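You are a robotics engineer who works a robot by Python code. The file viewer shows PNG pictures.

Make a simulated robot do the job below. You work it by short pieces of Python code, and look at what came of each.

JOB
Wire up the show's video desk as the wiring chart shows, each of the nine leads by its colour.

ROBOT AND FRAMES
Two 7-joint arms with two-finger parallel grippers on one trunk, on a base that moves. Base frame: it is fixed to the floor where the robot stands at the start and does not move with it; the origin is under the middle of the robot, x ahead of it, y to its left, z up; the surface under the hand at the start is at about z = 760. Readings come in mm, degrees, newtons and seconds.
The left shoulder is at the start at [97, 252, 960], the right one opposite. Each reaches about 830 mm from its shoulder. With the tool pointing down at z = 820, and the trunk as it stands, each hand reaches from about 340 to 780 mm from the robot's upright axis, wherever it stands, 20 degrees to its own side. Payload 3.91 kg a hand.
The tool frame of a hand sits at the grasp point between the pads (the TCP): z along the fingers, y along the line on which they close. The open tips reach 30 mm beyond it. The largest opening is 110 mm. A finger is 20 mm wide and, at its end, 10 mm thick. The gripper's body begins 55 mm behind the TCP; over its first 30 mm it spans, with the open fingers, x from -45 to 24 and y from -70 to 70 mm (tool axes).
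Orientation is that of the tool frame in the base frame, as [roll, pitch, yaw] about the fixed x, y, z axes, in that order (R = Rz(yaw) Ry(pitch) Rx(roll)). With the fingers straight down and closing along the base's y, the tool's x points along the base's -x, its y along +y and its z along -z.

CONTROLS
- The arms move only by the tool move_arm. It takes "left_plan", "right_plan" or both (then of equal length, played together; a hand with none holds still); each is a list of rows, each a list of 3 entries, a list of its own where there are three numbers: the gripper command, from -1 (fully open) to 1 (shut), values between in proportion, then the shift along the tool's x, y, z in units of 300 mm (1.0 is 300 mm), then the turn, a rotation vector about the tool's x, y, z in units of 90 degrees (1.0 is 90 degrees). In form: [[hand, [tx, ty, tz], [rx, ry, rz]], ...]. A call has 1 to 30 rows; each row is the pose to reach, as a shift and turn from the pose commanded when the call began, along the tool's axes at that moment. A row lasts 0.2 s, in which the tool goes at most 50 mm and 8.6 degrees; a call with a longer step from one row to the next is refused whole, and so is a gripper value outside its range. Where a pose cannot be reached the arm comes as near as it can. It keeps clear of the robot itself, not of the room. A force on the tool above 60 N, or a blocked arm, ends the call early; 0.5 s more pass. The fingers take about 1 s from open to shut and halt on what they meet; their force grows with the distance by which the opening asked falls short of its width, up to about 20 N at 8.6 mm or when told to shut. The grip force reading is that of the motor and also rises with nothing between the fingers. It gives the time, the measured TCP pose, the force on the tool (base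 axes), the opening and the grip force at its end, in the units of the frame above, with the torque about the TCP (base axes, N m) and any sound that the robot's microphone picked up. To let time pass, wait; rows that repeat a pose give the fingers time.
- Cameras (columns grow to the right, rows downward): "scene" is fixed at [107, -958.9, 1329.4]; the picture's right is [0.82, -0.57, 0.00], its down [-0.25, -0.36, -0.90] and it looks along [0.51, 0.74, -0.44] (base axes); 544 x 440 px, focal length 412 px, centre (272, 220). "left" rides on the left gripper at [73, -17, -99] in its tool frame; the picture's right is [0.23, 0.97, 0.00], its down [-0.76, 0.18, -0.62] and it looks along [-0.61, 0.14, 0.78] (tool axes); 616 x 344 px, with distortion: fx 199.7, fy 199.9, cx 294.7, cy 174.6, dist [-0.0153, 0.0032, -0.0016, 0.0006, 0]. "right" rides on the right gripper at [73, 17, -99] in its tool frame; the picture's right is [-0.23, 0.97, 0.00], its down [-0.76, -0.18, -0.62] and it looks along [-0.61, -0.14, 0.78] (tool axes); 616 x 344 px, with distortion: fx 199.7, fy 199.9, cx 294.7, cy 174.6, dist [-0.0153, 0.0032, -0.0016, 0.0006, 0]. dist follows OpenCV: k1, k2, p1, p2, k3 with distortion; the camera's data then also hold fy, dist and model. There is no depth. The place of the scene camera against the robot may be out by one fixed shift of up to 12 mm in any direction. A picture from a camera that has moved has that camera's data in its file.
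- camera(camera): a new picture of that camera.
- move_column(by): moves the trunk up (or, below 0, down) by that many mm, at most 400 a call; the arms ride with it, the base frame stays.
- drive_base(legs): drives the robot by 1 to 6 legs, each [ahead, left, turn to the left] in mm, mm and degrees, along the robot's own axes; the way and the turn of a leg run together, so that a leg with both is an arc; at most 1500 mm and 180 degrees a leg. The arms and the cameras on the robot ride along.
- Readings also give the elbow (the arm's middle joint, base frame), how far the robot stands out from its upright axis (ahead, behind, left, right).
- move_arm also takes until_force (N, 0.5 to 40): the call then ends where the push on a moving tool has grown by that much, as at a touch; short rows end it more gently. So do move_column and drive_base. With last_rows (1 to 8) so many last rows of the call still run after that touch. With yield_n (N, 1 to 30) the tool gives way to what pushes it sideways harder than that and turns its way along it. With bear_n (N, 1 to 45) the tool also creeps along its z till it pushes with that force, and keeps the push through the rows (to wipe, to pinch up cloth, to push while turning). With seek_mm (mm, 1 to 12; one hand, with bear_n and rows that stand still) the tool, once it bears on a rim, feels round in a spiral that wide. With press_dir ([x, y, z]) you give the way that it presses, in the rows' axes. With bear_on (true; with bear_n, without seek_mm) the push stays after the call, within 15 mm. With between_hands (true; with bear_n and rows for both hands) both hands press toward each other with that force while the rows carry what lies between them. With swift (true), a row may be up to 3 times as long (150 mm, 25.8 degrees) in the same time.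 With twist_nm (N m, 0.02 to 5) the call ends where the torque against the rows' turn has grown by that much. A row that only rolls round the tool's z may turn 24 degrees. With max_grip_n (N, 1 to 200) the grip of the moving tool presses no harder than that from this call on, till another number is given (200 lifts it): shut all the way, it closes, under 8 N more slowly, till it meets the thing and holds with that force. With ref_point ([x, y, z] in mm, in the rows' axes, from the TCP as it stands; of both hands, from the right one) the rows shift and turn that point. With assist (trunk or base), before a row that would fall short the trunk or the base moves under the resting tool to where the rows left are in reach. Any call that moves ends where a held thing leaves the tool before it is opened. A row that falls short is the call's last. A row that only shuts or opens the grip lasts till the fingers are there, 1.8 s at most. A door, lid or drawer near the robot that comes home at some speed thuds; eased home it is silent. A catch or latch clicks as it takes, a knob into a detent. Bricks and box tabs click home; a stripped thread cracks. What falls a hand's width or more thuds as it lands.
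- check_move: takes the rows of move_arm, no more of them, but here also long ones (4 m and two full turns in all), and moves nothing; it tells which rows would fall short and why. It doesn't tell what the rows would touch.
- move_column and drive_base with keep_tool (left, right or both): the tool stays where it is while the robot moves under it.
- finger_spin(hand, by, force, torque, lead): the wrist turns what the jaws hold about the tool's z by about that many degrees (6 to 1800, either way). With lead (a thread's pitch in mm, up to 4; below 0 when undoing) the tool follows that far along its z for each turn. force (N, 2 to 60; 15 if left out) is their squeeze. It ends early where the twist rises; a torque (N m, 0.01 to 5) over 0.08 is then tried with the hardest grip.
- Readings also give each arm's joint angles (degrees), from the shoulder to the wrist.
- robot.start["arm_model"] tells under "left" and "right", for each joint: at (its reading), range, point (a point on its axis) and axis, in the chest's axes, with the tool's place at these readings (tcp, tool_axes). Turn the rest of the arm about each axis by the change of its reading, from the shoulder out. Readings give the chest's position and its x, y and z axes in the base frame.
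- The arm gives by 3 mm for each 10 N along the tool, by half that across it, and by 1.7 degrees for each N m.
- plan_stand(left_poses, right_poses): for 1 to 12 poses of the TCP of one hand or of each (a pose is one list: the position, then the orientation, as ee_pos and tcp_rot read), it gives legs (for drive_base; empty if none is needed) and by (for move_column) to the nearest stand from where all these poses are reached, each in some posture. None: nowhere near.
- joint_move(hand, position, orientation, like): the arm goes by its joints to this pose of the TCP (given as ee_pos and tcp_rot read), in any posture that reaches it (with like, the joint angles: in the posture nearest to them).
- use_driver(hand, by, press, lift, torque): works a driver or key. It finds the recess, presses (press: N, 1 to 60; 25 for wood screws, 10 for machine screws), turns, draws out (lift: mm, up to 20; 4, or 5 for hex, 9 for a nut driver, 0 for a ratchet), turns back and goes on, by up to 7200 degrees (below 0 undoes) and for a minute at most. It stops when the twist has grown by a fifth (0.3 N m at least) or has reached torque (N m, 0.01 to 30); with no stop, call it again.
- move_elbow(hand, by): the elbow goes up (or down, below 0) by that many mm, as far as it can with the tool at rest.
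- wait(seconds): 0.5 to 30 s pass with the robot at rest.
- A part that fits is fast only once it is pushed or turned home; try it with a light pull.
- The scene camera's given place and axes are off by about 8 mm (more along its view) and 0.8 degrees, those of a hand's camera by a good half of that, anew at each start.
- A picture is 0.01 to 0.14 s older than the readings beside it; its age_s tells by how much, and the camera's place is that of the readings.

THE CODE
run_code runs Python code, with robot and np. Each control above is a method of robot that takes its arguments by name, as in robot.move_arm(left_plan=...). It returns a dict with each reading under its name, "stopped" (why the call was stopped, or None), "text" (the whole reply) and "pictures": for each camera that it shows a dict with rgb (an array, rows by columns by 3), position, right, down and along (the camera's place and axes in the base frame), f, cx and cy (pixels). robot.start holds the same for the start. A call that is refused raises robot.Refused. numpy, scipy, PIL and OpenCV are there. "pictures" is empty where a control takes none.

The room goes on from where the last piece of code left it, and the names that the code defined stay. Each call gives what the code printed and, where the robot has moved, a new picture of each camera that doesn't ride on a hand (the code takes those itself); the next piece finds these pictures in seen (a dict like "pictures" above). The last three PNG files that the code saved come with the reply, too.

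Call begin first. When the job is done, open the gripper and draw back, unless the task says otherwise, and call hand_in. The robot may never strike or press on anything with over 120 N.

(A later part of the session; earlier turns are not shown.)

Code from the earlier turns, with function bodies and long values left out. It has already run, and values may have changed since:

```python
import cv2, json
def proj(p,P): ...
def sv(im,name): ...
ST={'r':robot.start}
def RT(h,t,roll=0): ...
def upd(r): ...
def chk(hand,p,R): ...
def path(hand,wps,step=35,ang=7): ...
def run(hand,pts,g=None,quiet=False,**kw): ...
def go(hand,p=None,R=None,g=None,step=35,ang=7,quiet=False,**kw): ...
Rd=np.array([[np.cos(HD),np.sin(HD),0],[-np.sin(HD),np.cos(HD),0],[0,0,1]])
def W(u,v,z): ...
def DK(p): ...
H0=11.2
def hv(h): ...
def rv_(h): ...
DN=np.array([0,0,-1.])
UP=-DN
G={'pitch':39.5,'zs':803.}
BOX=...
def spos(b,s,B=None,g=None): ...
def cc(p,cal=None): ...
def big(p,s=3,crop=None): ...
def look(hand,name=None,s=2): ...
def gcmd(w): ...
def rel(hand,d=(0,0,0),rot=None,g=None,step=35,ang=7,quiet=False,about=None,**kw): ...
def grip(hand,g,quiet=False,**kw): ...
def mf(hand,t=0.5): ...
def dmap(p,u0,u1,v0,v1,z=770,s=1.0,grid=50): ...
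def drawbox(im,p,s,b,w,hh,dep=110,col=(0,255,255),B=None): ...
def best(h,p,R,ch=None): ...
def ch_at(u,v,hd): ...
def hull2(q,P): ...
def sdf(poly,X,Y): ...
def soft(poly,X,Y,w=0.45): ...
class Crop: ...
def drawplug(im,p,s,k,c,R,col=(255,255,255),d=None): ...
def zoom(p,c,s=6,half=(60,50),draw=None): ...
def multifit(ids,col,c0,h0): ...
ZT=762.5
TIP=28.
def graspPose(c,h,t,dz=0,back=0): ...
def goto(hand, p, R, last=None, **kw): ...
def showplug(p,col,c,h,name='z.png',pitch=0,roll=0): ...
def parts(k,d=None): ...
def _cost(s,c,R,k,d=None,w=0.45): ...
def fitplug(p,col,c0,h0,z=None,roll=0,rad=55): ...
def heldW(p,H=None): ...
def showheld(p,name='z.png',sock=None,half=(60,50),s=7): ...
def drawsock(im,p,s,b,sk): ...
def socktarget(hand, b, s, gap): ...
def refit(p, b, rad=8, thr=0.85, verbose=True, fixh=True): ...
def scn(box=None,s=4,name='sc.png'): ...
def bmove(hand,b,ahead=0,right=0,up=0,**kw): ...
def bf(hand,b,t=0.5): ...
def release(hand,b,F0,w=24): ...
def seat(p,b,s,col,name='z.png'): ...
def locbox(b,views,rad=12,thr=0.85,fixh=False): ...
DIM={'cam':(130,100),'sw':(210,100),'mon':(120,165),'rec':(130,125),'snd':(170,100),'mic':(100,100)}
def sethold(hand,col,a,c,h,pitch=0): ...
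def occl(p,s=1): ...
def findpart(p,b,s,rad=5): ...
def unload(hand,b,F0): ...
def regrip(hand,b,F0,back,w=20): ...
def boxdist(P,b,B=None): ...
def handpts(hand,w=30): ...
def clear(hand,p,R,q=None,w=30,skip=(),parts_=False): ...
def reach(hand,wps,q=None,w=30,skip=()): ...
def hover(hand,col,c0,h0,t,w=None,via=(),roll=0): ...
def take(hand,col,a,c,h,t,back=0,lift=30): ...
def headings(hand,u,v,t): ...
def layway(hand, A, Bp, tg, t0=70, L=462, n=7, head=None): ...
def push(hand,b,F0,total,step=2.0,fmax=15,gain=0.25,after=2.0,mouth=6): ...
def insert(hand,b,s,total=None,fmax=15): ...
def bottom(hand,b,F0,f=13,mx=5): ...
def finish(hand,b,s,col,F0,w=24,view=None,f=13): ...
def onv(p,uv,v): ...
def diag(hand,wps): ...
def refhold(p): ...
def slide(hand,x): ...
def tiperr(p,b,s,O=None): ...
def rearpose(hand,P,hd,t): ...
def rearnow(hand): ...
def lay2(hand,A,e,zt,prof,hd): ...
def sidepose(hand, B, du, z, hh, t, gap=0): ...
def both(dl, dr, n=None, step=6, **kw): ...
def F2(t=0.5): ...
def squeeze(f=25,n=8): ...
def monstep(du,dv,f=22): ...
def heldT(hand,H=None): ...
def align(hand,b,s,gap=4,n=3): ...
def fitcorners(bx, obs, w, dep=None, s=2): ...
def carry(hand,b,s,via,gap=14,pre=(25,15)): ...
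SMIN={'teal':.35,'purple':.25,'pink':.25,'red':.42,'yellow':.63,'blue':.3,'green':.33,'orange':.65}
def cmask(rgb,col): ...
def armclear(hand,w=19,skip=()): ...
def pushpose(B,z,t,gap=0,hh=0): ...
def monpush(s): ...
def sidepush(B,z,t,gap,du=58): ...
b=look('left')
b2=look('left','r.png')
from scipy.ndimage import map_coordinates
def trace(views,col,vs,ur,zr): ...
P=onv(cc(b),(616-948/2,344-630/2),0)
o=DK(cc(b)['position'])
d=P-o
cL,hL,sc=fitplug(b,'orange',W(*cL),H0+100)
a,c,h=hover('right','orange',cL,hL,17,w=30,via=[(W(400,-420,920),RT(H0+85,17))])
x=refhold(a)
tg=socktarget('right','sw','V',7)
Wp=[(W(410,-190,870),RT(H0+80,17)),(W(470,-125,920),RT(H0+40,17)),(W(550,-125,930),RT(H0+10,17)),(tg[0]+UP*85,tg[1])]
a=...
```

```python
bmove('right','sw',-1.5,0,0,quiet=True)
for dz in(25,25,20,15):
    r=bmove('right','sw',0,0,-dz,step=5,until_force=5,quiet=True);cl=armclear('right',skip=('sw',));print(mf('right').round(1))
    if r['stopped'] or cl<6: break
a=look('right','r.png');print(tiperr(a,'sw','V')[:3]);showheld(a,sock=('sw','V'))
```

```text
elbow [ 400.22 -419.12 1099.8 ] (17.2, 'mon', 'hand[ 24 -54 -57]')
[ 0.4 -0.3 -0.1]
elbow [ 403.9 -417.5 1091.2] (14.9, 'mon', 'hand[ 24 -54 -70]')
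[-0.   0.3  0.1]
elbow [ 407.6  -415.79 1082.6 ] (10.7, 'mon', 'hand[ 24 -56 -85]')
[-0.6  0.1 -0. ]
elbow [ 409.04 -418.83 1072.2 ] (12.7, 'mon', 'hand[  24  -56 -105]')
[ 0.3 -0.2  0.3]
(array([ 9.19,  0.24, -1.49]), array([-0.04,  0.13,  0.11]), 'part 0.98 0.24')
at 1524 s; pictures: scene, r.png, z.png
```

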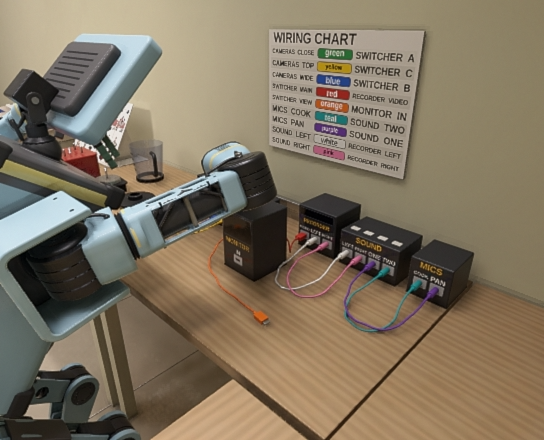

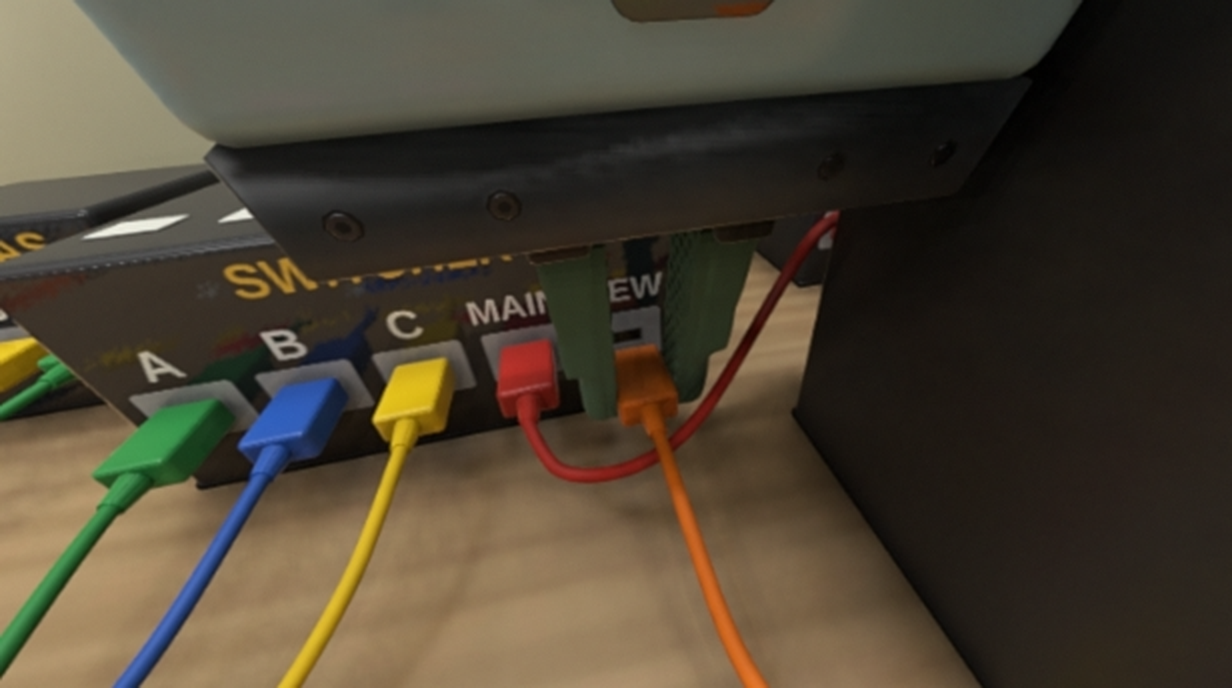

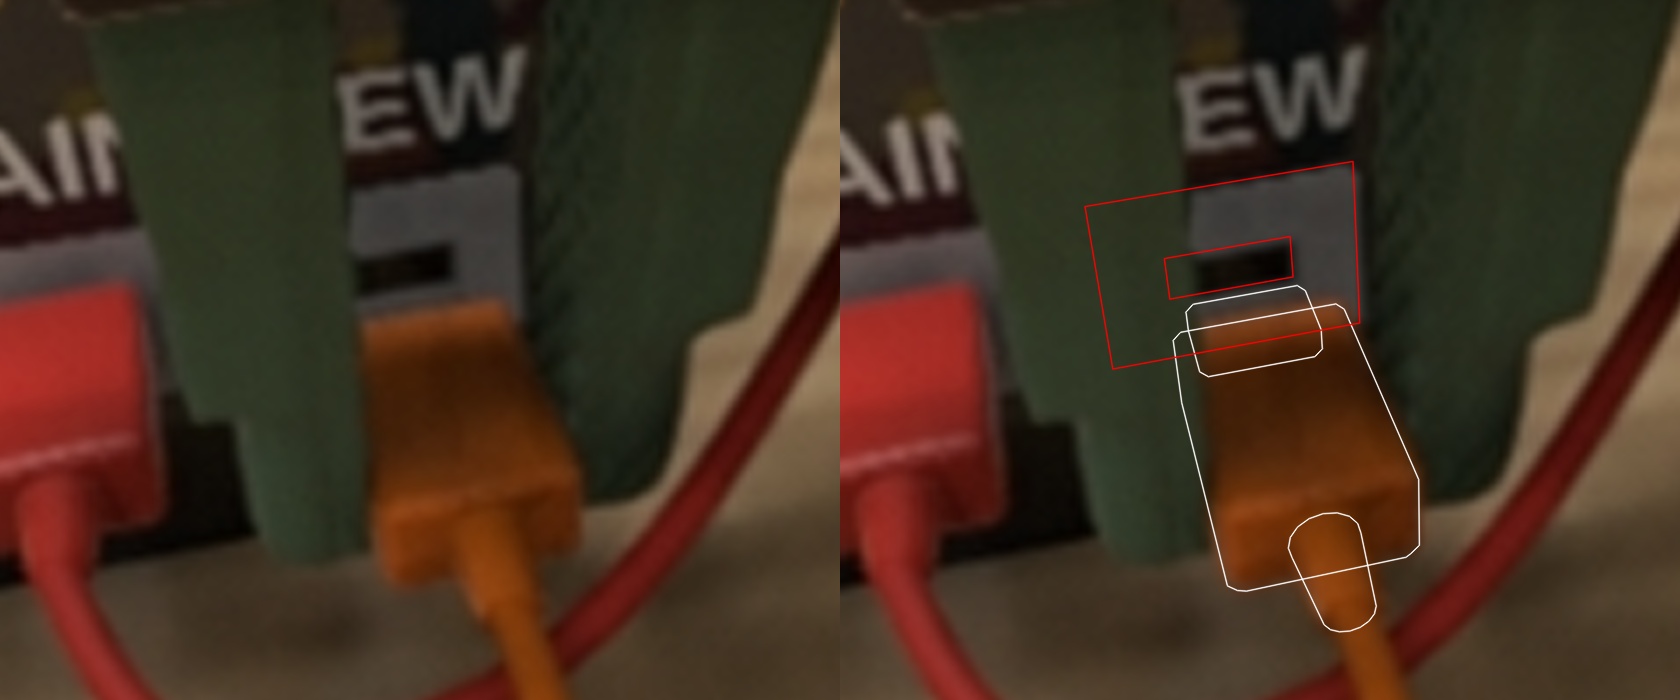

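```python
slide('right',0.5)
ok,F0=insert('right','sw','V',fmax=17);armclear('right',skip=('sw',))
if ok:
    bottom('right','sw',F0,12);release('right','sw',F0,27)
    r=bmove('right','sw',-15,-15,70,step=15,quiet=True)
    Wp=[(W(585,-120,960),RT(H0+12,8))]
    if reach('right',Wp,w=100): run('right',path('right',Wp),g=gcmd(100),quiet=True)
    a=look('right','r.png');seat(a,'sw','V','orange')
```

```text
err [ 8.64  0.24 -1.5 ] ang [-0.04  0.13  0.1 ] plates part 0.98 0.24
err [ 3.15 -0.32  0.26] ang [-0.08  0.09  0.09] plates part 0.98 0.20
t=1527.3 stopped=stopped in row 4 (right hand): the force on the tool changed by as much as was asked; the commanded pose now lies on the row's line, as far along as the tool got
 right p=[629.7, -25.8, 825.0] rpy=[-180.0, 17.1, -168.0] F=[0.3, 0.9, 3.3] T=[0.02, -0.04, -0.03] w=19.2 gf=20.8 q=[138.0, 15.2, -107.7, 85.1, 87.1, -70.6, 70.4]
 extra: {"right joints allow a turn about the tool's z of": [100.0, -240.0], 'stopped in row 4 (right hand)': "the force on the tool changed by as much as was asked; the commanded pose now lies on the row's line, as far along as the tool got"}
at mouth (array([-1.4 , -0.12,  0.53]), array([-0.09,  0.29,  0.04]), 'part 0.98 0.15')
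1/0.1:(-2.3 0.1 -0.4)  2/2.6:(-3.8 0.2 0.9)  4/3.0:(-6.1 -0.5 1.0)  5/2.1:(-6.8 -0.3 -0.4)  6/2.2:(-6.8 -0.3 0.1)  7/2.5:(-8.4 0.7 -0.5)  8/3.7:(-11.0 0.8 1.3)  10/5.8:(-8.6 -0.5 0.8)  11/6.4:(-8.7 -0.3 1.1)['snap']  12/8.7:(-8.8 -0.5 -0.9)  13/9.1:(-9.8 -0.7 -0.8)
width 19.2 snap 10.799999999999999
tip (array([-9.55, -0.75, -0.46]), array([ 0.13, -0.73, -0.07]), 0)
elbow [ 410.35 -407.57 1063.8 ] (12.1, 'mon', 'hand[  24  -56 -105]')
bottom ['-10.2', '-12.2']
before opening [-3.63 -1.22 -1.33]
reach err 0.0 margin 22.3 clear (28.4, 'mon', 'hand[ 10 -60  27]') [ 582. -129.  956.] q [145.  11. -94.  75. 102. -90.  52.]
at 1550 s; pictures: scene, r.png, z.png
```

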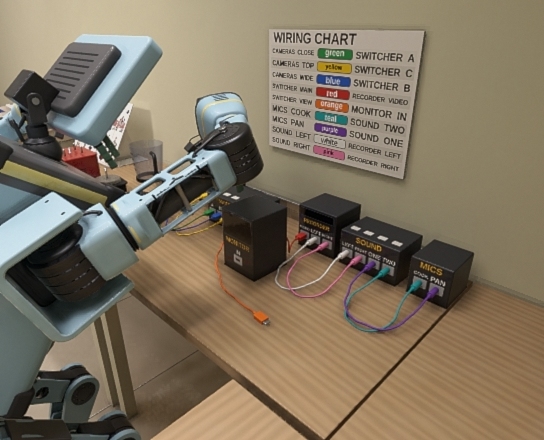

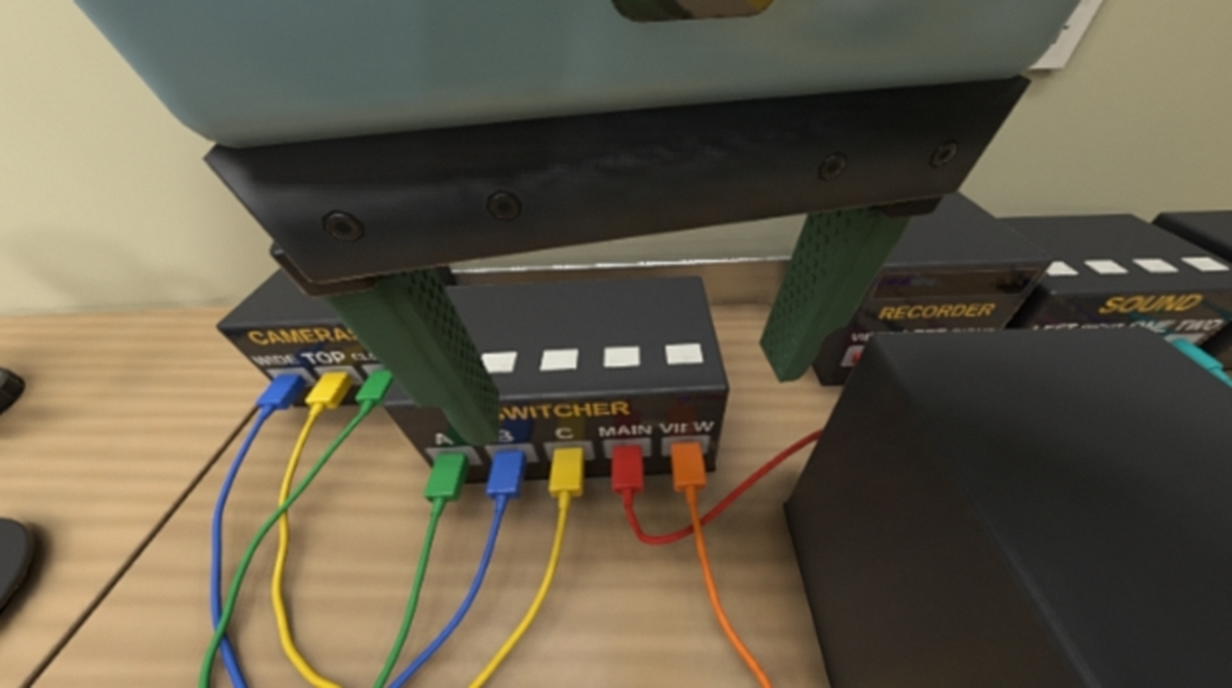

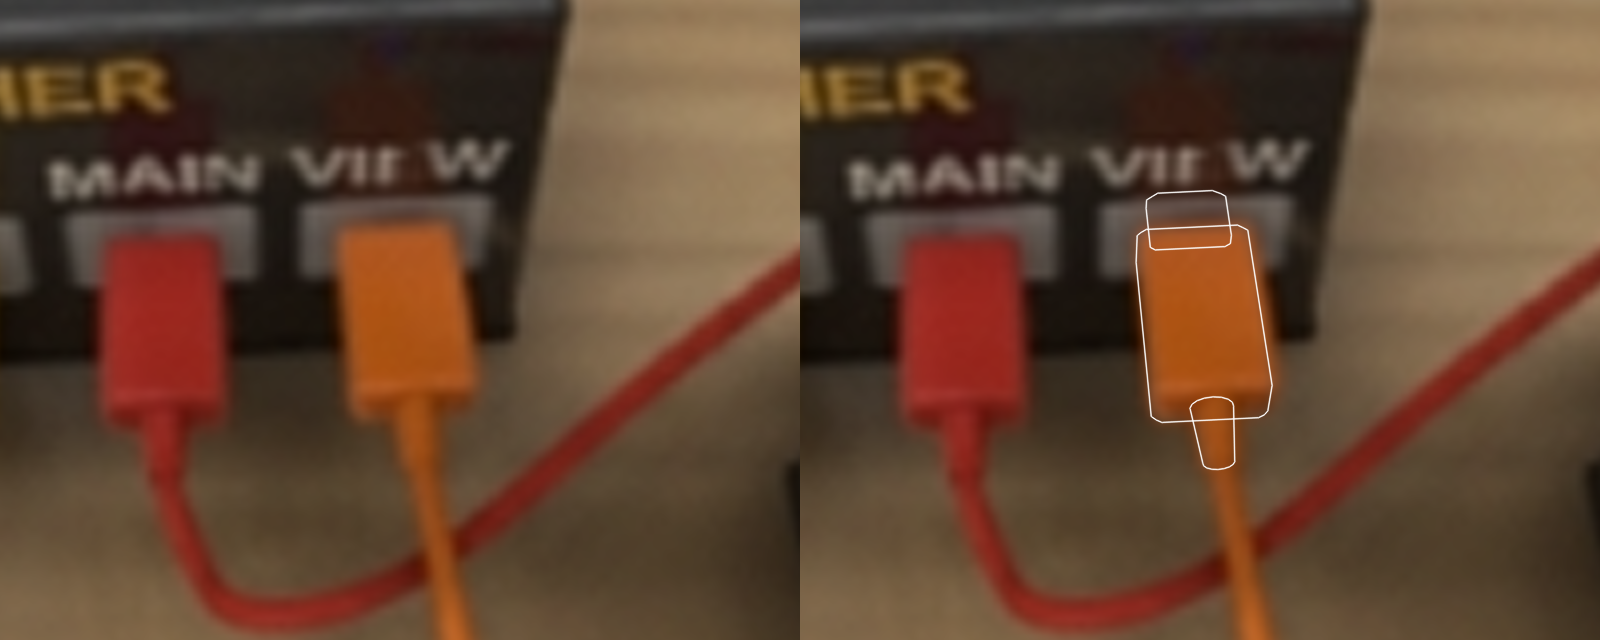

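```python
Wp=[(W(540,-150,1020),RT(H0+12,10)),(W(450,-400,1010),RT(H0+20,15))]
if reach('right',Wp,w=100): run('right',path('right',Wp),quiet=True)
r=upd(robot.move_elbow(hand='right',by=-50));print(r['right_joint angles'],DK(np.array(r['right_elbow'])),DK(np.array(r['chest position'])))
r=go('left',W(430,-60,960),RT(H0-80,22),quiet=True)
b=look('left','l.png');sv(dmap(b,280,620,-560,-100,z=768,s=2.2),'m1.png')
```

```text
reach err 0.0 margin 14.7 clear (36.5, 'mon', 'hand[ 10 -60  27]') [ 573. -127.  976.] q [ 146.   66.  -77.  120.  104. -100.   37.]
[132.2, 63.2, -59.3, 119.5, 102.1, -108.1, 39.2] [ 258.22 -643.   1032.4 ] [  71.52 -101.63 1010.3 ]
at 1556 s; pictures: scene, l.png, m1.png
```

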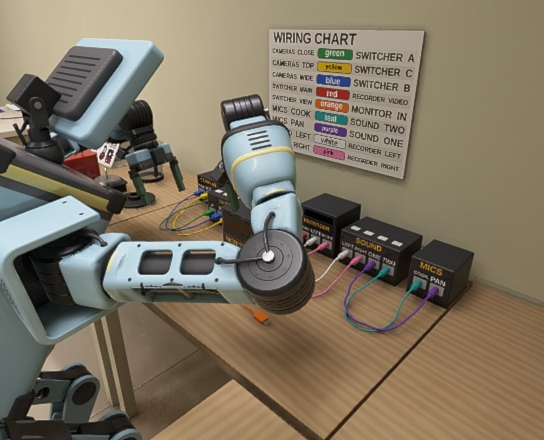

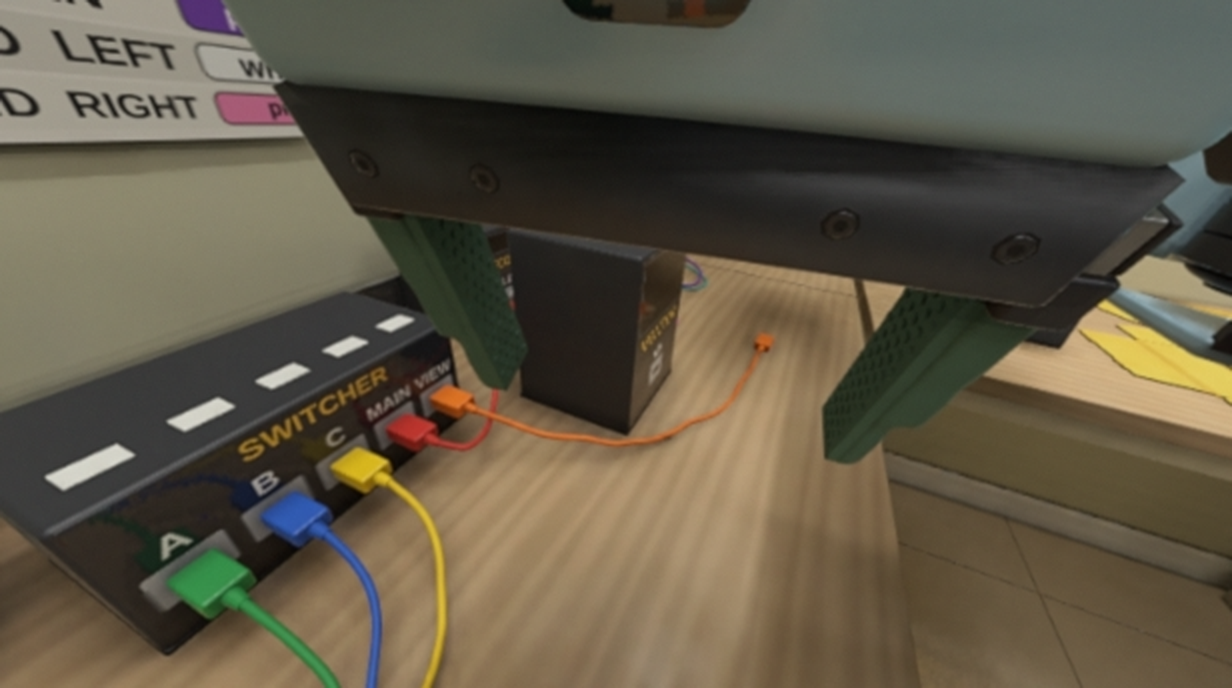

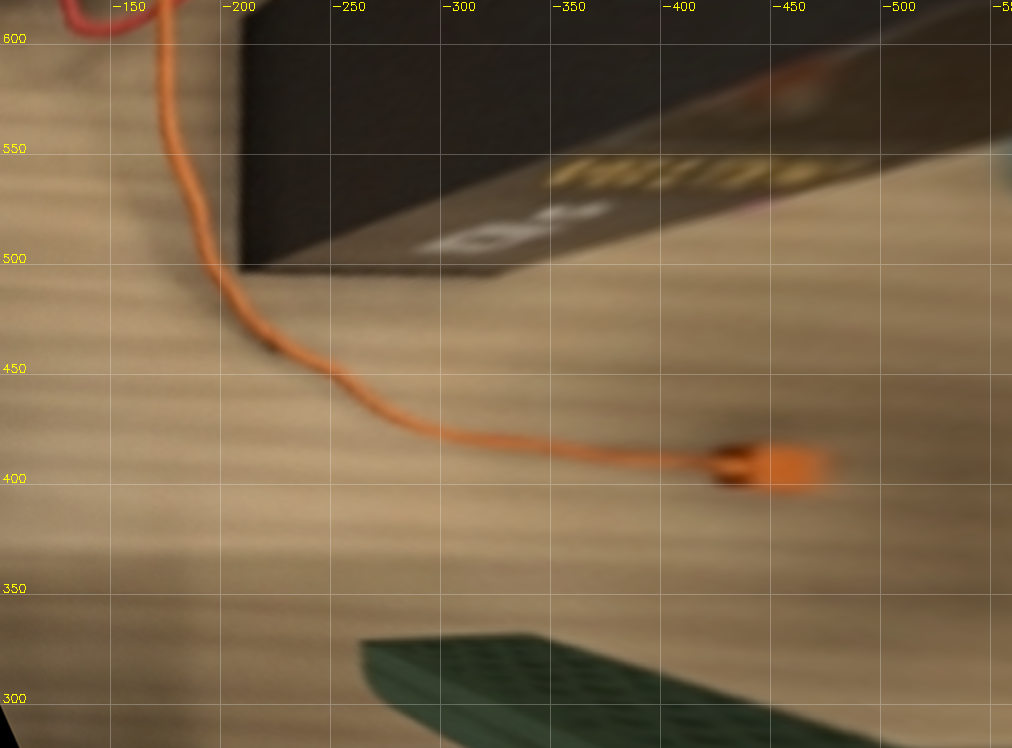

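```python
r=go('left',W(450,80,1010),RT(H0-50,25),quiet=True)
for t in(23,25):
    c_=spos('mon','I')-hv(BOX['mon'][2])*(15+9.3+14)
    p,R=graspPose(c_,BOX['mon'][2],t,back=1);p[2]+=G['zs']-768
    q,e,mg=best('right',p,R);print('IN',t,round(e),round(mg),q.round(),chk('right',p,R)['text'][:160])
    p=p+hv(H0)*23.3;H=handpts('right',19);P=p+H[:,:3]@R.T;print('  body gap at home',(boxdist(P,'mon')-H[:,3])[H[:,2]<-40].min())
    p,R=graspPose(W(408,-448,768),H0-93,t);q,e,mg=best('right',p,R);print('grasp',round(e),round(mg),q.round(),chk('right',p,R)['text'][:160])
```

```text
IN 23 0 9 [128.  48. -93. 135.  67. -88.  89.] every row is in reach
  body gap at home 4.9980247536088385
grasp 0 12 [ 132.   63. -104.  130.   79. -103.  160.] every row is in reach
IN 25 0 7 [128.  48. -93. 137.  65. -88.  91.] every row is in reach
  body gap at home 8.205328404532665
grasp 0 11 [ 133.   61. -106.  130.   79. -104.  161.] every row is in reach
at 1557 s; pictures: scene
```

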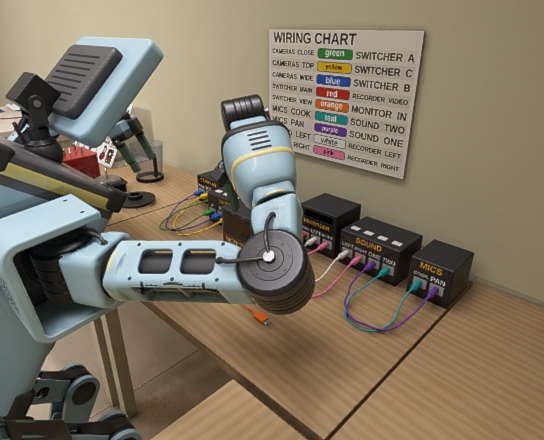

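```python
r=upd(robot.drive_base(legs=[[-35,0,0]]));print(r['robot x, y, heading'],r['stopped'])
a,c,h=hover('right','orange',W(408,-448,0),H0-93,24,w=30,via=[(W(420,-480,920),RT(H0-50,22))])
```

```text
[-17.2, -109.2, 11.4] None
reach err 0.0 margin 6.3 clear (32.9, 'mon', 'hand[  79   19 -107]') [ 408. -439.  842.] q [ 135.   58. -107.  123.   80. -101.  157.]
fit [ 407.4  -449.83  767.75] h -83.5 sc 0.67
reach err 0.0 margin 8.5 clear (29.8, 'mon', 'hand[  79   19 -107]') [ 408. -441.  807.] q [ 130.   58. -105.  122.   78. -102.  158.]
fit [ 407.38 -449.12  767.75] h -82.5 sc 0.71
at 1565 s; pictures: scene, z.png
```

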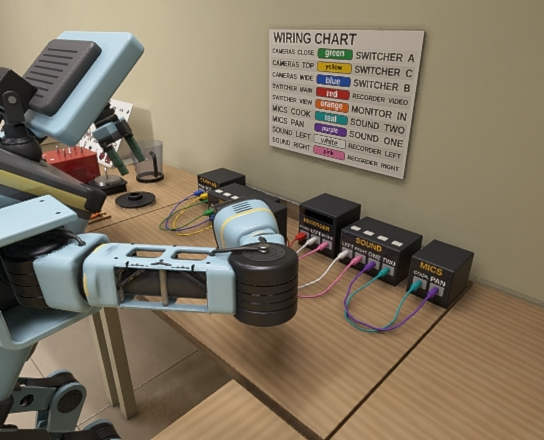

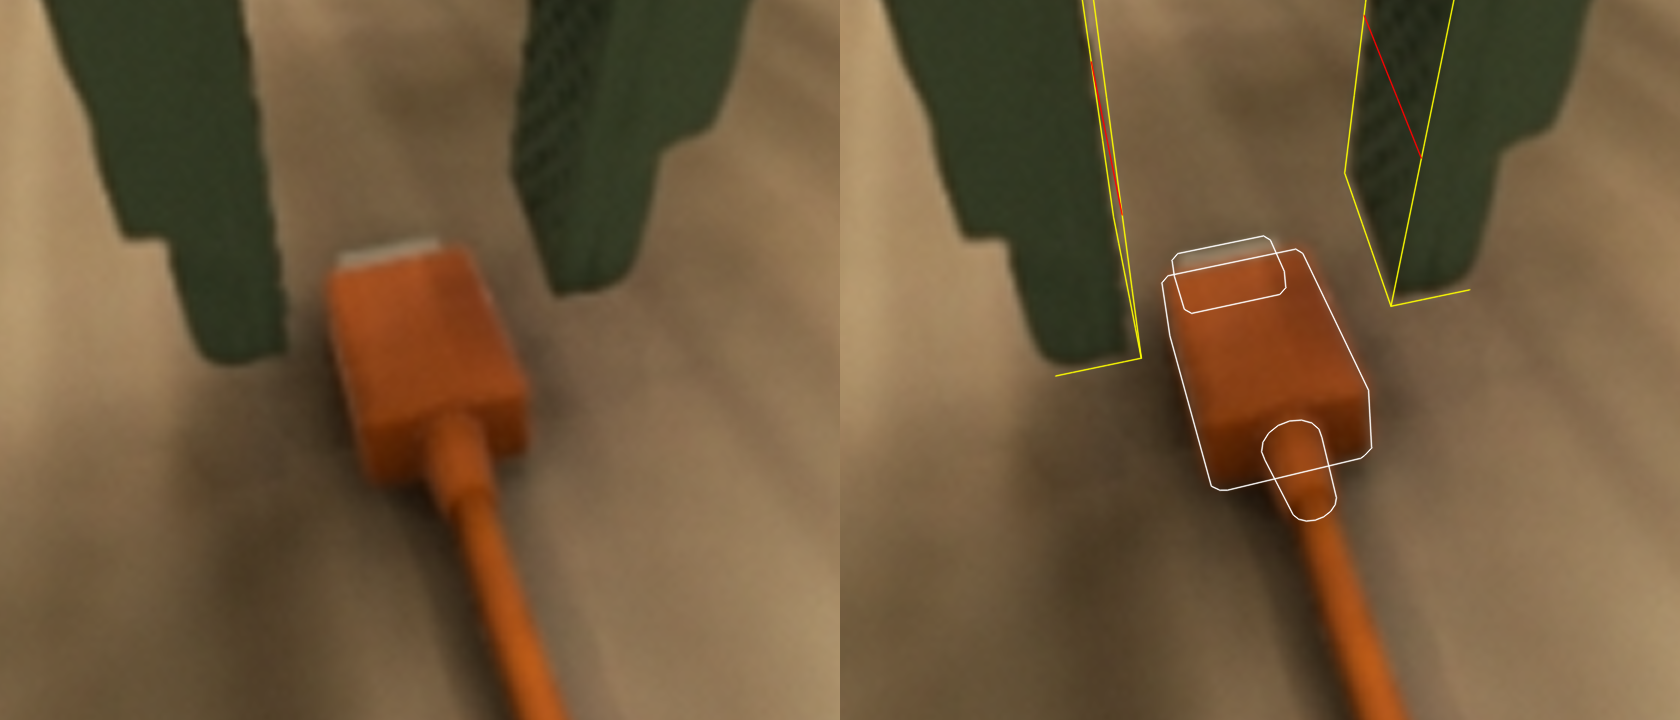

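```python
a=take('right','orange',a,c+hv(h)*0.3,h,24,back=0.5,lift=25);x=refhold(a);slide('right',x*0.6)
if 17<ST['r']['right_width']<21:
    a=carry('right','mon','I',[(W(400,-390,850),RT(H0-55,24)),(W(410,-310,850),RT(H0-15,24))],pre=(15,10))
    if a is not None:
        print(findpart(a,'mon','I'))
def toppose(u,v,hh,t,gap):
    R=RT(H0+hh,t);return W(u,v,ZT+165+gap)-R@np.array([10,0,TIP]),R
for hh,t in((-70,35),(-70,50),(-90,45),(-55,45)):
    p,R=toppose(570,-262,hh,t,0);q,e,mg=best('left',p,R);print(hh,t,round(e),round(mg),clear('left',p+UP*10,R,q,0),chk('left',p,R)['text'][:140])
```

```text
touch True dz -0.9
in tool [ 1.32 -0.45 25.72] dh 1.9 ahead 9.1
width 19.4
width 19.0
slide in hand -1.0
reach err 0.0 margin 6.8 clear (6.2, 'mon', 'hand[-10 -11  27]') [ 473. -276.  824.] q [130.  45. -98. 124.  67. -81.  83.]
(array([14.63, -1.09, -1.2 ]), array([-0.01, -0.04,  0.31]), 'part 0.96 0.28') width 19.3
(array([-2.58,  1.89]), np.float64(0.9643772280160032), np.float64(0.2791893527929018))
-70 35 0 21 (10.8, 'mon', 'hand[10  0 27]') every row is in reach
-70 50 0 30 (10.6, 'mon', 'hand[10  0 27]') every row is in reach
-90 45 0 23 (10.7, 'mon', 'hand[10  0 27]') every row is in reach
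-55 45 0 27 (10.7, 'mon', 'hand[10  0 27]') every row is in reach
at 1576 s; pictures: scene, r.png, z.png
```

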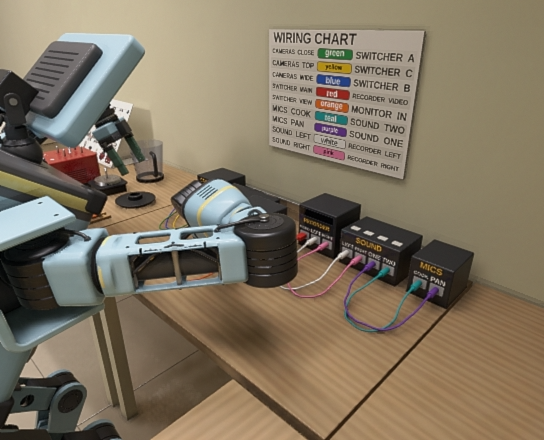

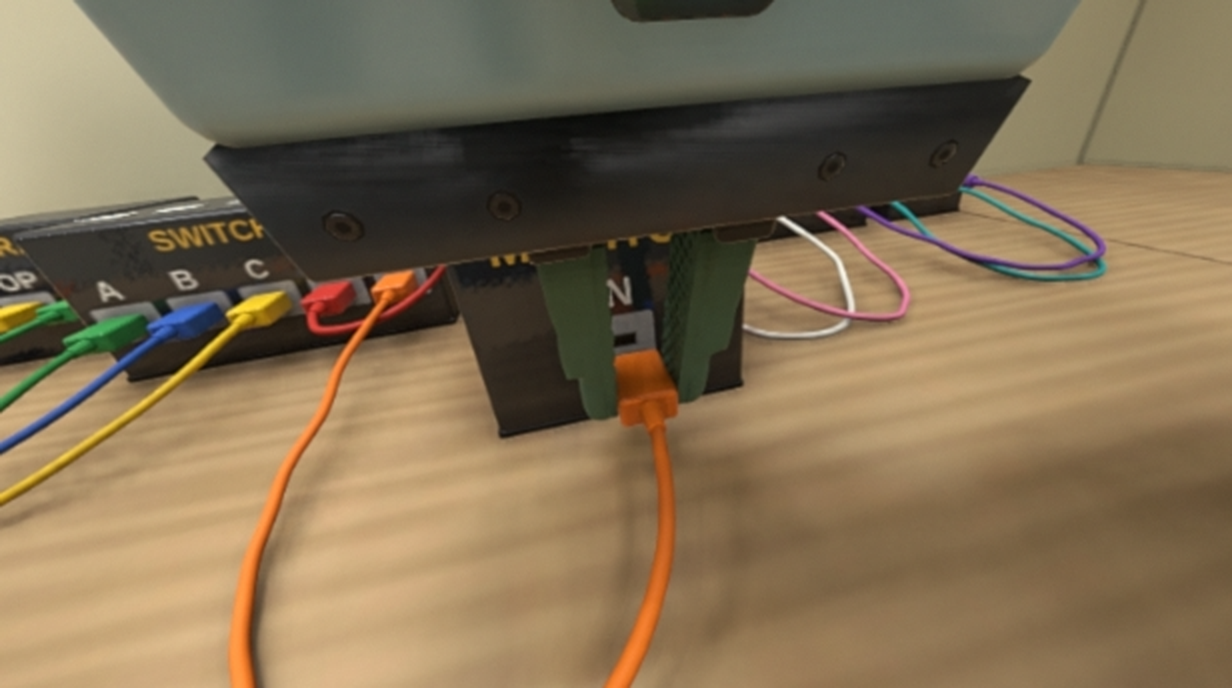

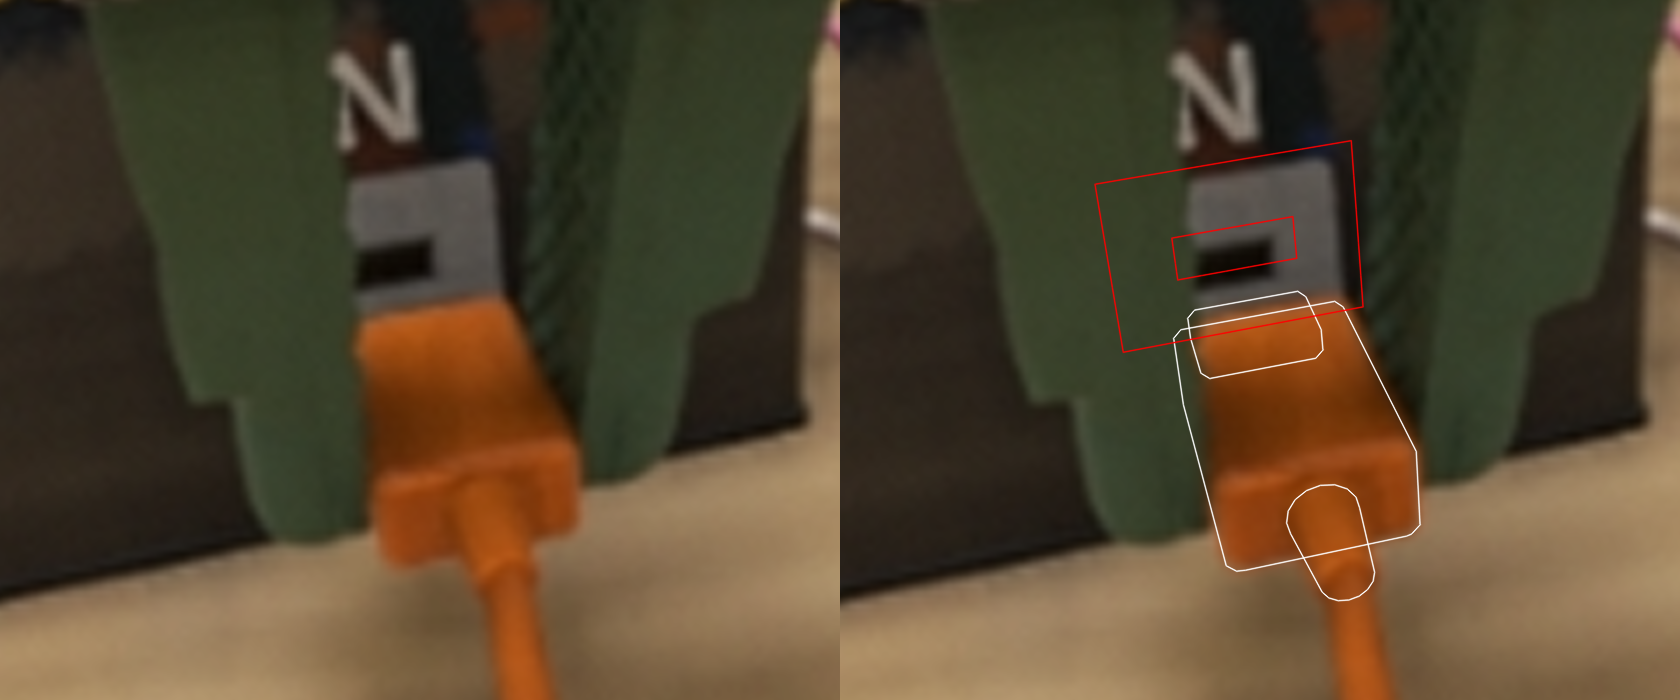

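```python
x=fitcorners('mon',[(a,-1,0,500,435),(a,1,0,743,384)],120,dep=118);BOX['mon']=x[:3];print(findpart(a,'mon','I'))
for it in range(2):
    off=findpart(a,'mon','I')[0];o=cc(a)['position'];P=spos('mon','I')+rv_(BOX['mon'][2])*off[0]+DN*off[1]
    P=o+(P-o)*(G['zs']-o[2])/(P[2]-o[2]);BOX['mon'][:2]=P[:2];print(DK(P),findpart(a,'mon','I'))
grip('left',1.0,quiet=True)
p,R=toppose(565,-265,-75,42,12)
Wp=[(W(560,-100,1020),RT(H0-70,38)),(p+UP*25,R),(p,R)]
if reach('left',Wp,w=0):
    run('left',path('left',Wp,step=20),quiet=True);Fl0=mf('left',1.0)
    r=rel('left',[0,0,-22],step=1.5,until_force=3.5,quiet=True)
    for k in range(6):
        F=mf('left')-Fl0;print((Rd@F).round(1))
        if F[2]>15: break
        rel('left',[0,0,-min(2,(17-F[2])*0.2+0.3)],quiet=True)
    a=look('right');print(tiperr(a,'mon','I')[:3]);showheld(a,sock=('mon','I'))
```

```text
[ 495.46 -272.63    0.  ] -0.7252671029769662 depth 117.0 res [-2. -0.  2. -1.  0.]
(array([-0.09, -0.05]), np.float64(0.9780344347506793), np.float64(0.27041742296834037))
[ 495.55 -272.55  800.31] (array([ 0.01, -0.01]), np.float64(0.9788209045129951), np.float64(0.27082073008671104))
[ 495.57 -272.56  800.31] (array([ 0., -0.]), np.float64(0.9786871843273699), np.float64(0.271728171103045))
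reach err 0.0 margin 22.9 clear (12.7, 'mon', 'hand[10  0 27]') [ 562. -254.  967.] q [126.   1. -72.  68.  90. -66.  -9.]
t=1585.1 stopped=stopped in row 8 (left hand): the force on the tool changed by as much as was asked; the commanded pose now lies on the row's line, as far along as the tool got
 left p=[601.1, -140.1, 959.1] rpy=[179.9, 42.1, 116.3] F=[0.7, 0.6, 0.7] T=[-0.03, -0.02, -0.02] w=0.0 gf=13.9 q=[124.4, 1.0, -71.6, 68.9, 88.6, -65.1, -8.9]
 extra: {"left joints allow a turn about the tool's z of": [160.0, -180.0], 'stopped in row 8 (left hand)': "the force on the tool changed by as much as was asked; the commanded pose now lies on the row's line, as far along as the tool got"}
[-0.2 -0.5 -0.2]
[ 1.1 -2.   3.4]
[ 0.6 -0.2  7.4]
[ 0.8 -0.6  9.8]
[ 1.5 -0.1 12.8]
[ 1.6 -0.4 14.9]
(array([11.13, -1.72,  0.38]), array([-0.01,  0.05,  0.63]), 'part 0.98 0.27')
at 1591 s; pictures: scene, z.png
```

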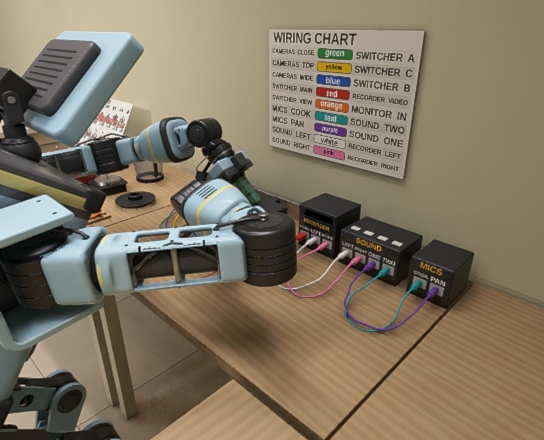

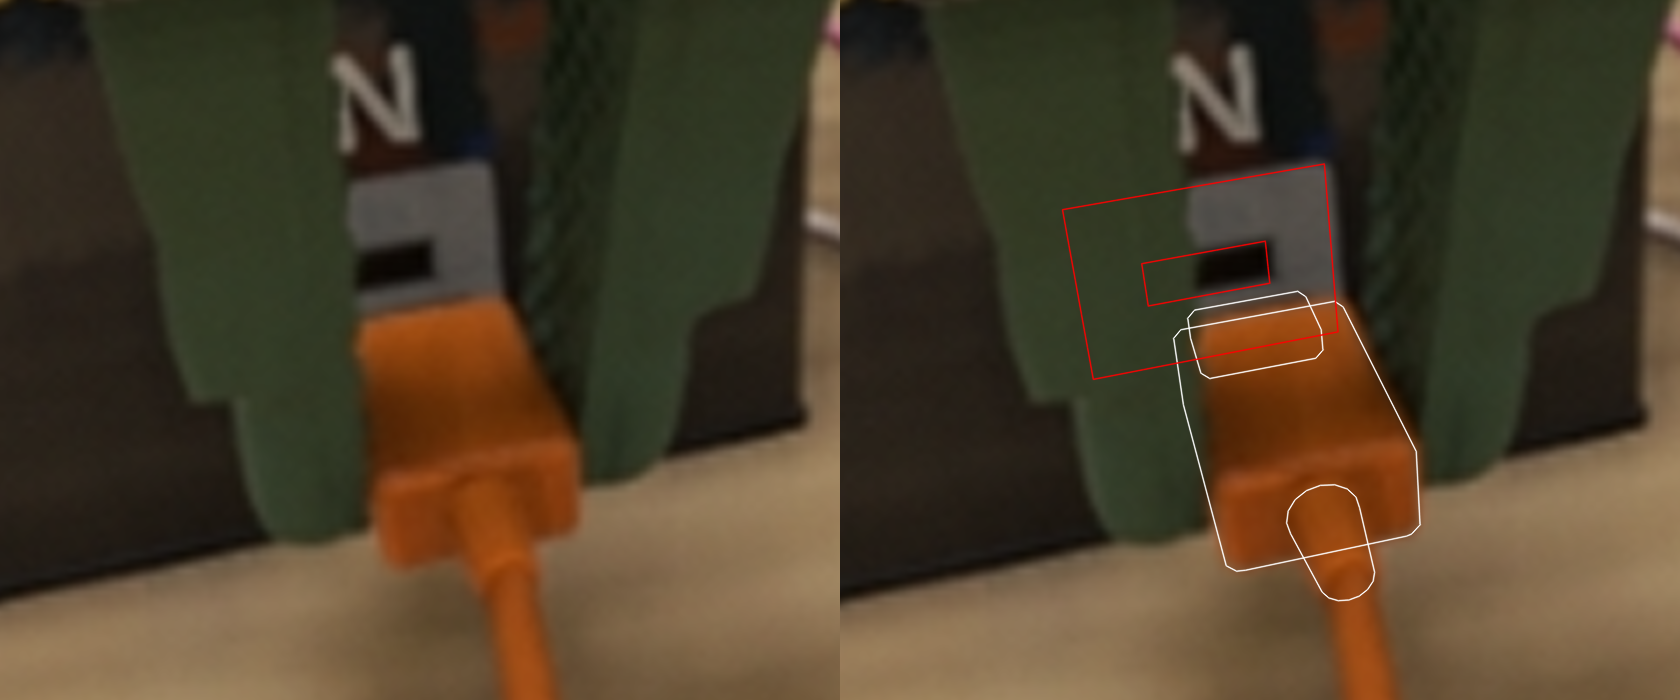

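```python
DIM['mon']=(120,170)
ok,F0=insert('right','mon','I',fmax=17);print('left',(Rd@(mf('left')-Fl0)).round(1))
if ok:
    bottom('right','mon',F0,13);release('right','mon',F0,27)
    rel('left',UP*40,step=8,quiet=True)
    Wp=[(spos('mon','I')-hv(H0)*85+UP*70,RT(H0+10,18))]
    if reach('right',Wp,w=100): run('right',path('right',Wp),g=gcmd(100),quiet=True)
    a=look('right','r.png');seat(a,'mon','I','orange')
```

```text
err [11.13 -1.74  0.35] ang [-0.01  0.05  0.63] plates part 0.98 0.27
err [ 2.78 -1.15  1.15] ang [0.02 0.13 0.19] plates part 0.97 0.20
err [ 4.64 -0.08  0.38] ang [-0.    0.11  0.12] plates part 0.98 0.21
t=1596.0 stopped=stopped in row 4 (right hand): the force on the tool changed by as much as was asked; the commanded pose now lies on the row's line, as far along as the tool got
 right p=[506.5, -179.6, 824.6] rpy=[-180.0, 23.8, -169.7] F=[-0.7, 0.5, 1.4] T=[0.02, -0.09, 0.06] w=19.5 gf=20.0 q=[129.8, 45.5, -97.4, 126.2, 66.4, -81.7, 84.3]
 extra: {"right joints allow a turn about the tool's z of": [90.0, -270.0], 'stopped in row 4 (right hand)': "the force on the tool changed by as much as was asked; the commanded pose now lies on the row's line, as far along as the tool got"}
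at mouth (array([0.05, 0.19, 0.02]), array([-0.07,  0.24,  0.21]), 'part 0.98 0.16')
1/1.5:(-2.0 0.3 0.9)  2/2.0:(-3.5 0.2 -0.0)  4/2.1:(-4.1 -1.0 0.3)  5/2.7:(-5.6 0.4 0.1)  6/2.2:(-7.0 -0.7 0.3)  7/2.5:(-7.7 -0.9 0.5)  8/4.5:(-9.8 1.6 1.1)  10/6.0:(-12.2 0.7 -0.5)  11/8.0:(-8.8 0.2 -1.1)  12/6.9:(-8.9 -0.6 -1.1)['snap']  13/9.5:(-9.8 1.1 0.9)  14/9.6:(-11.4 -0.4 1.0)
width 19.5 snap 11.799999999999999
tip (array([-9.04, -4.42,  0.33]), array([ 0.16, -0.65, -0.04]), 'part 0.99 0.09')
left [ 0.2 -0.2  0.9]
bottom ['-11.3', '-11.2', '-10.9', '-11.0', '-13.5']
before opening [-3.37  0.12  0.19]
reach err 0.0 margin 11.1 clear (37.3, 'mon', 'hand[-10 -60  27]') [ 435. -274.  881.] q [135.  49. -91. 133.  81. -85.  75.]
at 1622 s; pictures: scene, r.png, z.png
```

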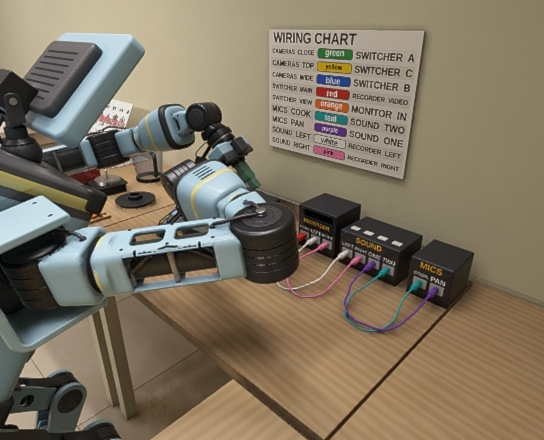

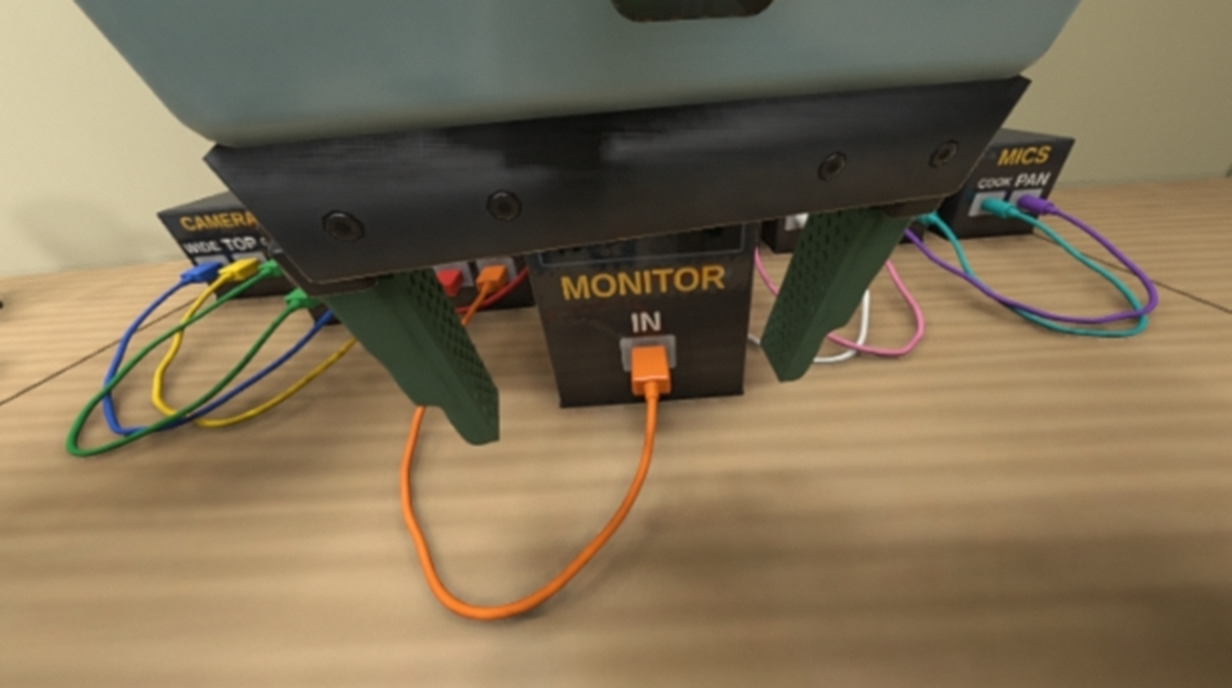

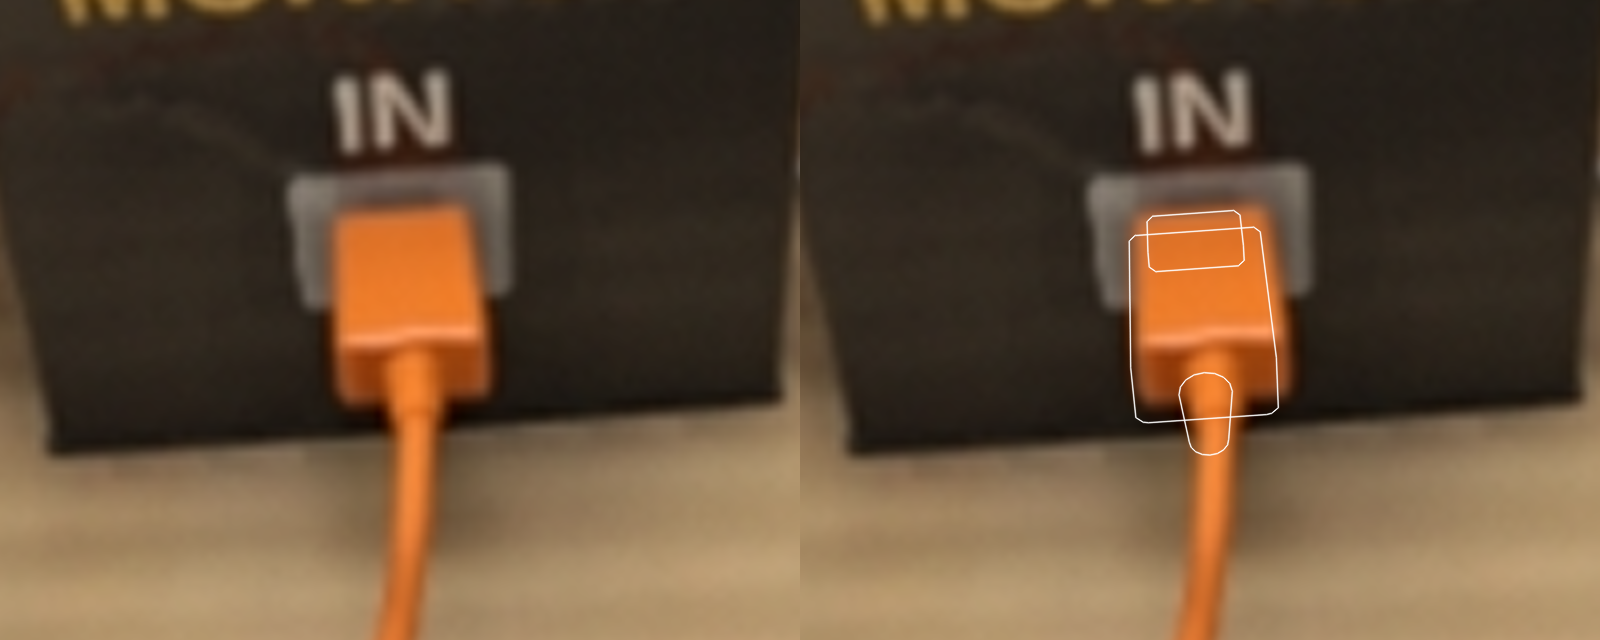

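```python
x=fitcorners('mon',[(a,-1,0,560,407),(a,1,0,743,393)],120,dep=118);BOX['mon']=x[:3]
for last in((W(650,-170,1000),RT(H0-80,22)),(W(630,-170,1000),RT(H0-70,28)),(W(600,-150,1000),RT(H0-60,30))):
    if reach('left',[last],w=110):
        r=run('left',path('left',[last]),g=-1,quiet=True);break
b=look('left');im=big(b,2);drawbox(im,b,2,'mon',120,170,118);sv(im,'l.png')
sv(zoom(b,W(660,-290,800),8,(70,55)),'z.png')
```

```text
[ 499.36 -273.85    0.  ] -0.13515458310170914 depth 117.0 res [-1. -0.  1. -0.  0.]
reach err 18.6 margin 0.0 clear (37.6, 'mon', 'hand[ 10 -65  27]') [ 588. -230.  998.] q [141. -22. -72.   2.  96. -92. -53.]
reach err 0.0 margin 19.8 clear (38.2, 'mon', 'hand[ 10 -65  27]') [ 575. -240.  998.] q [135.  -3. -72.  43.  94. -83. -23.]
at 1624 s; pictures: scene, l.png, z.png
```

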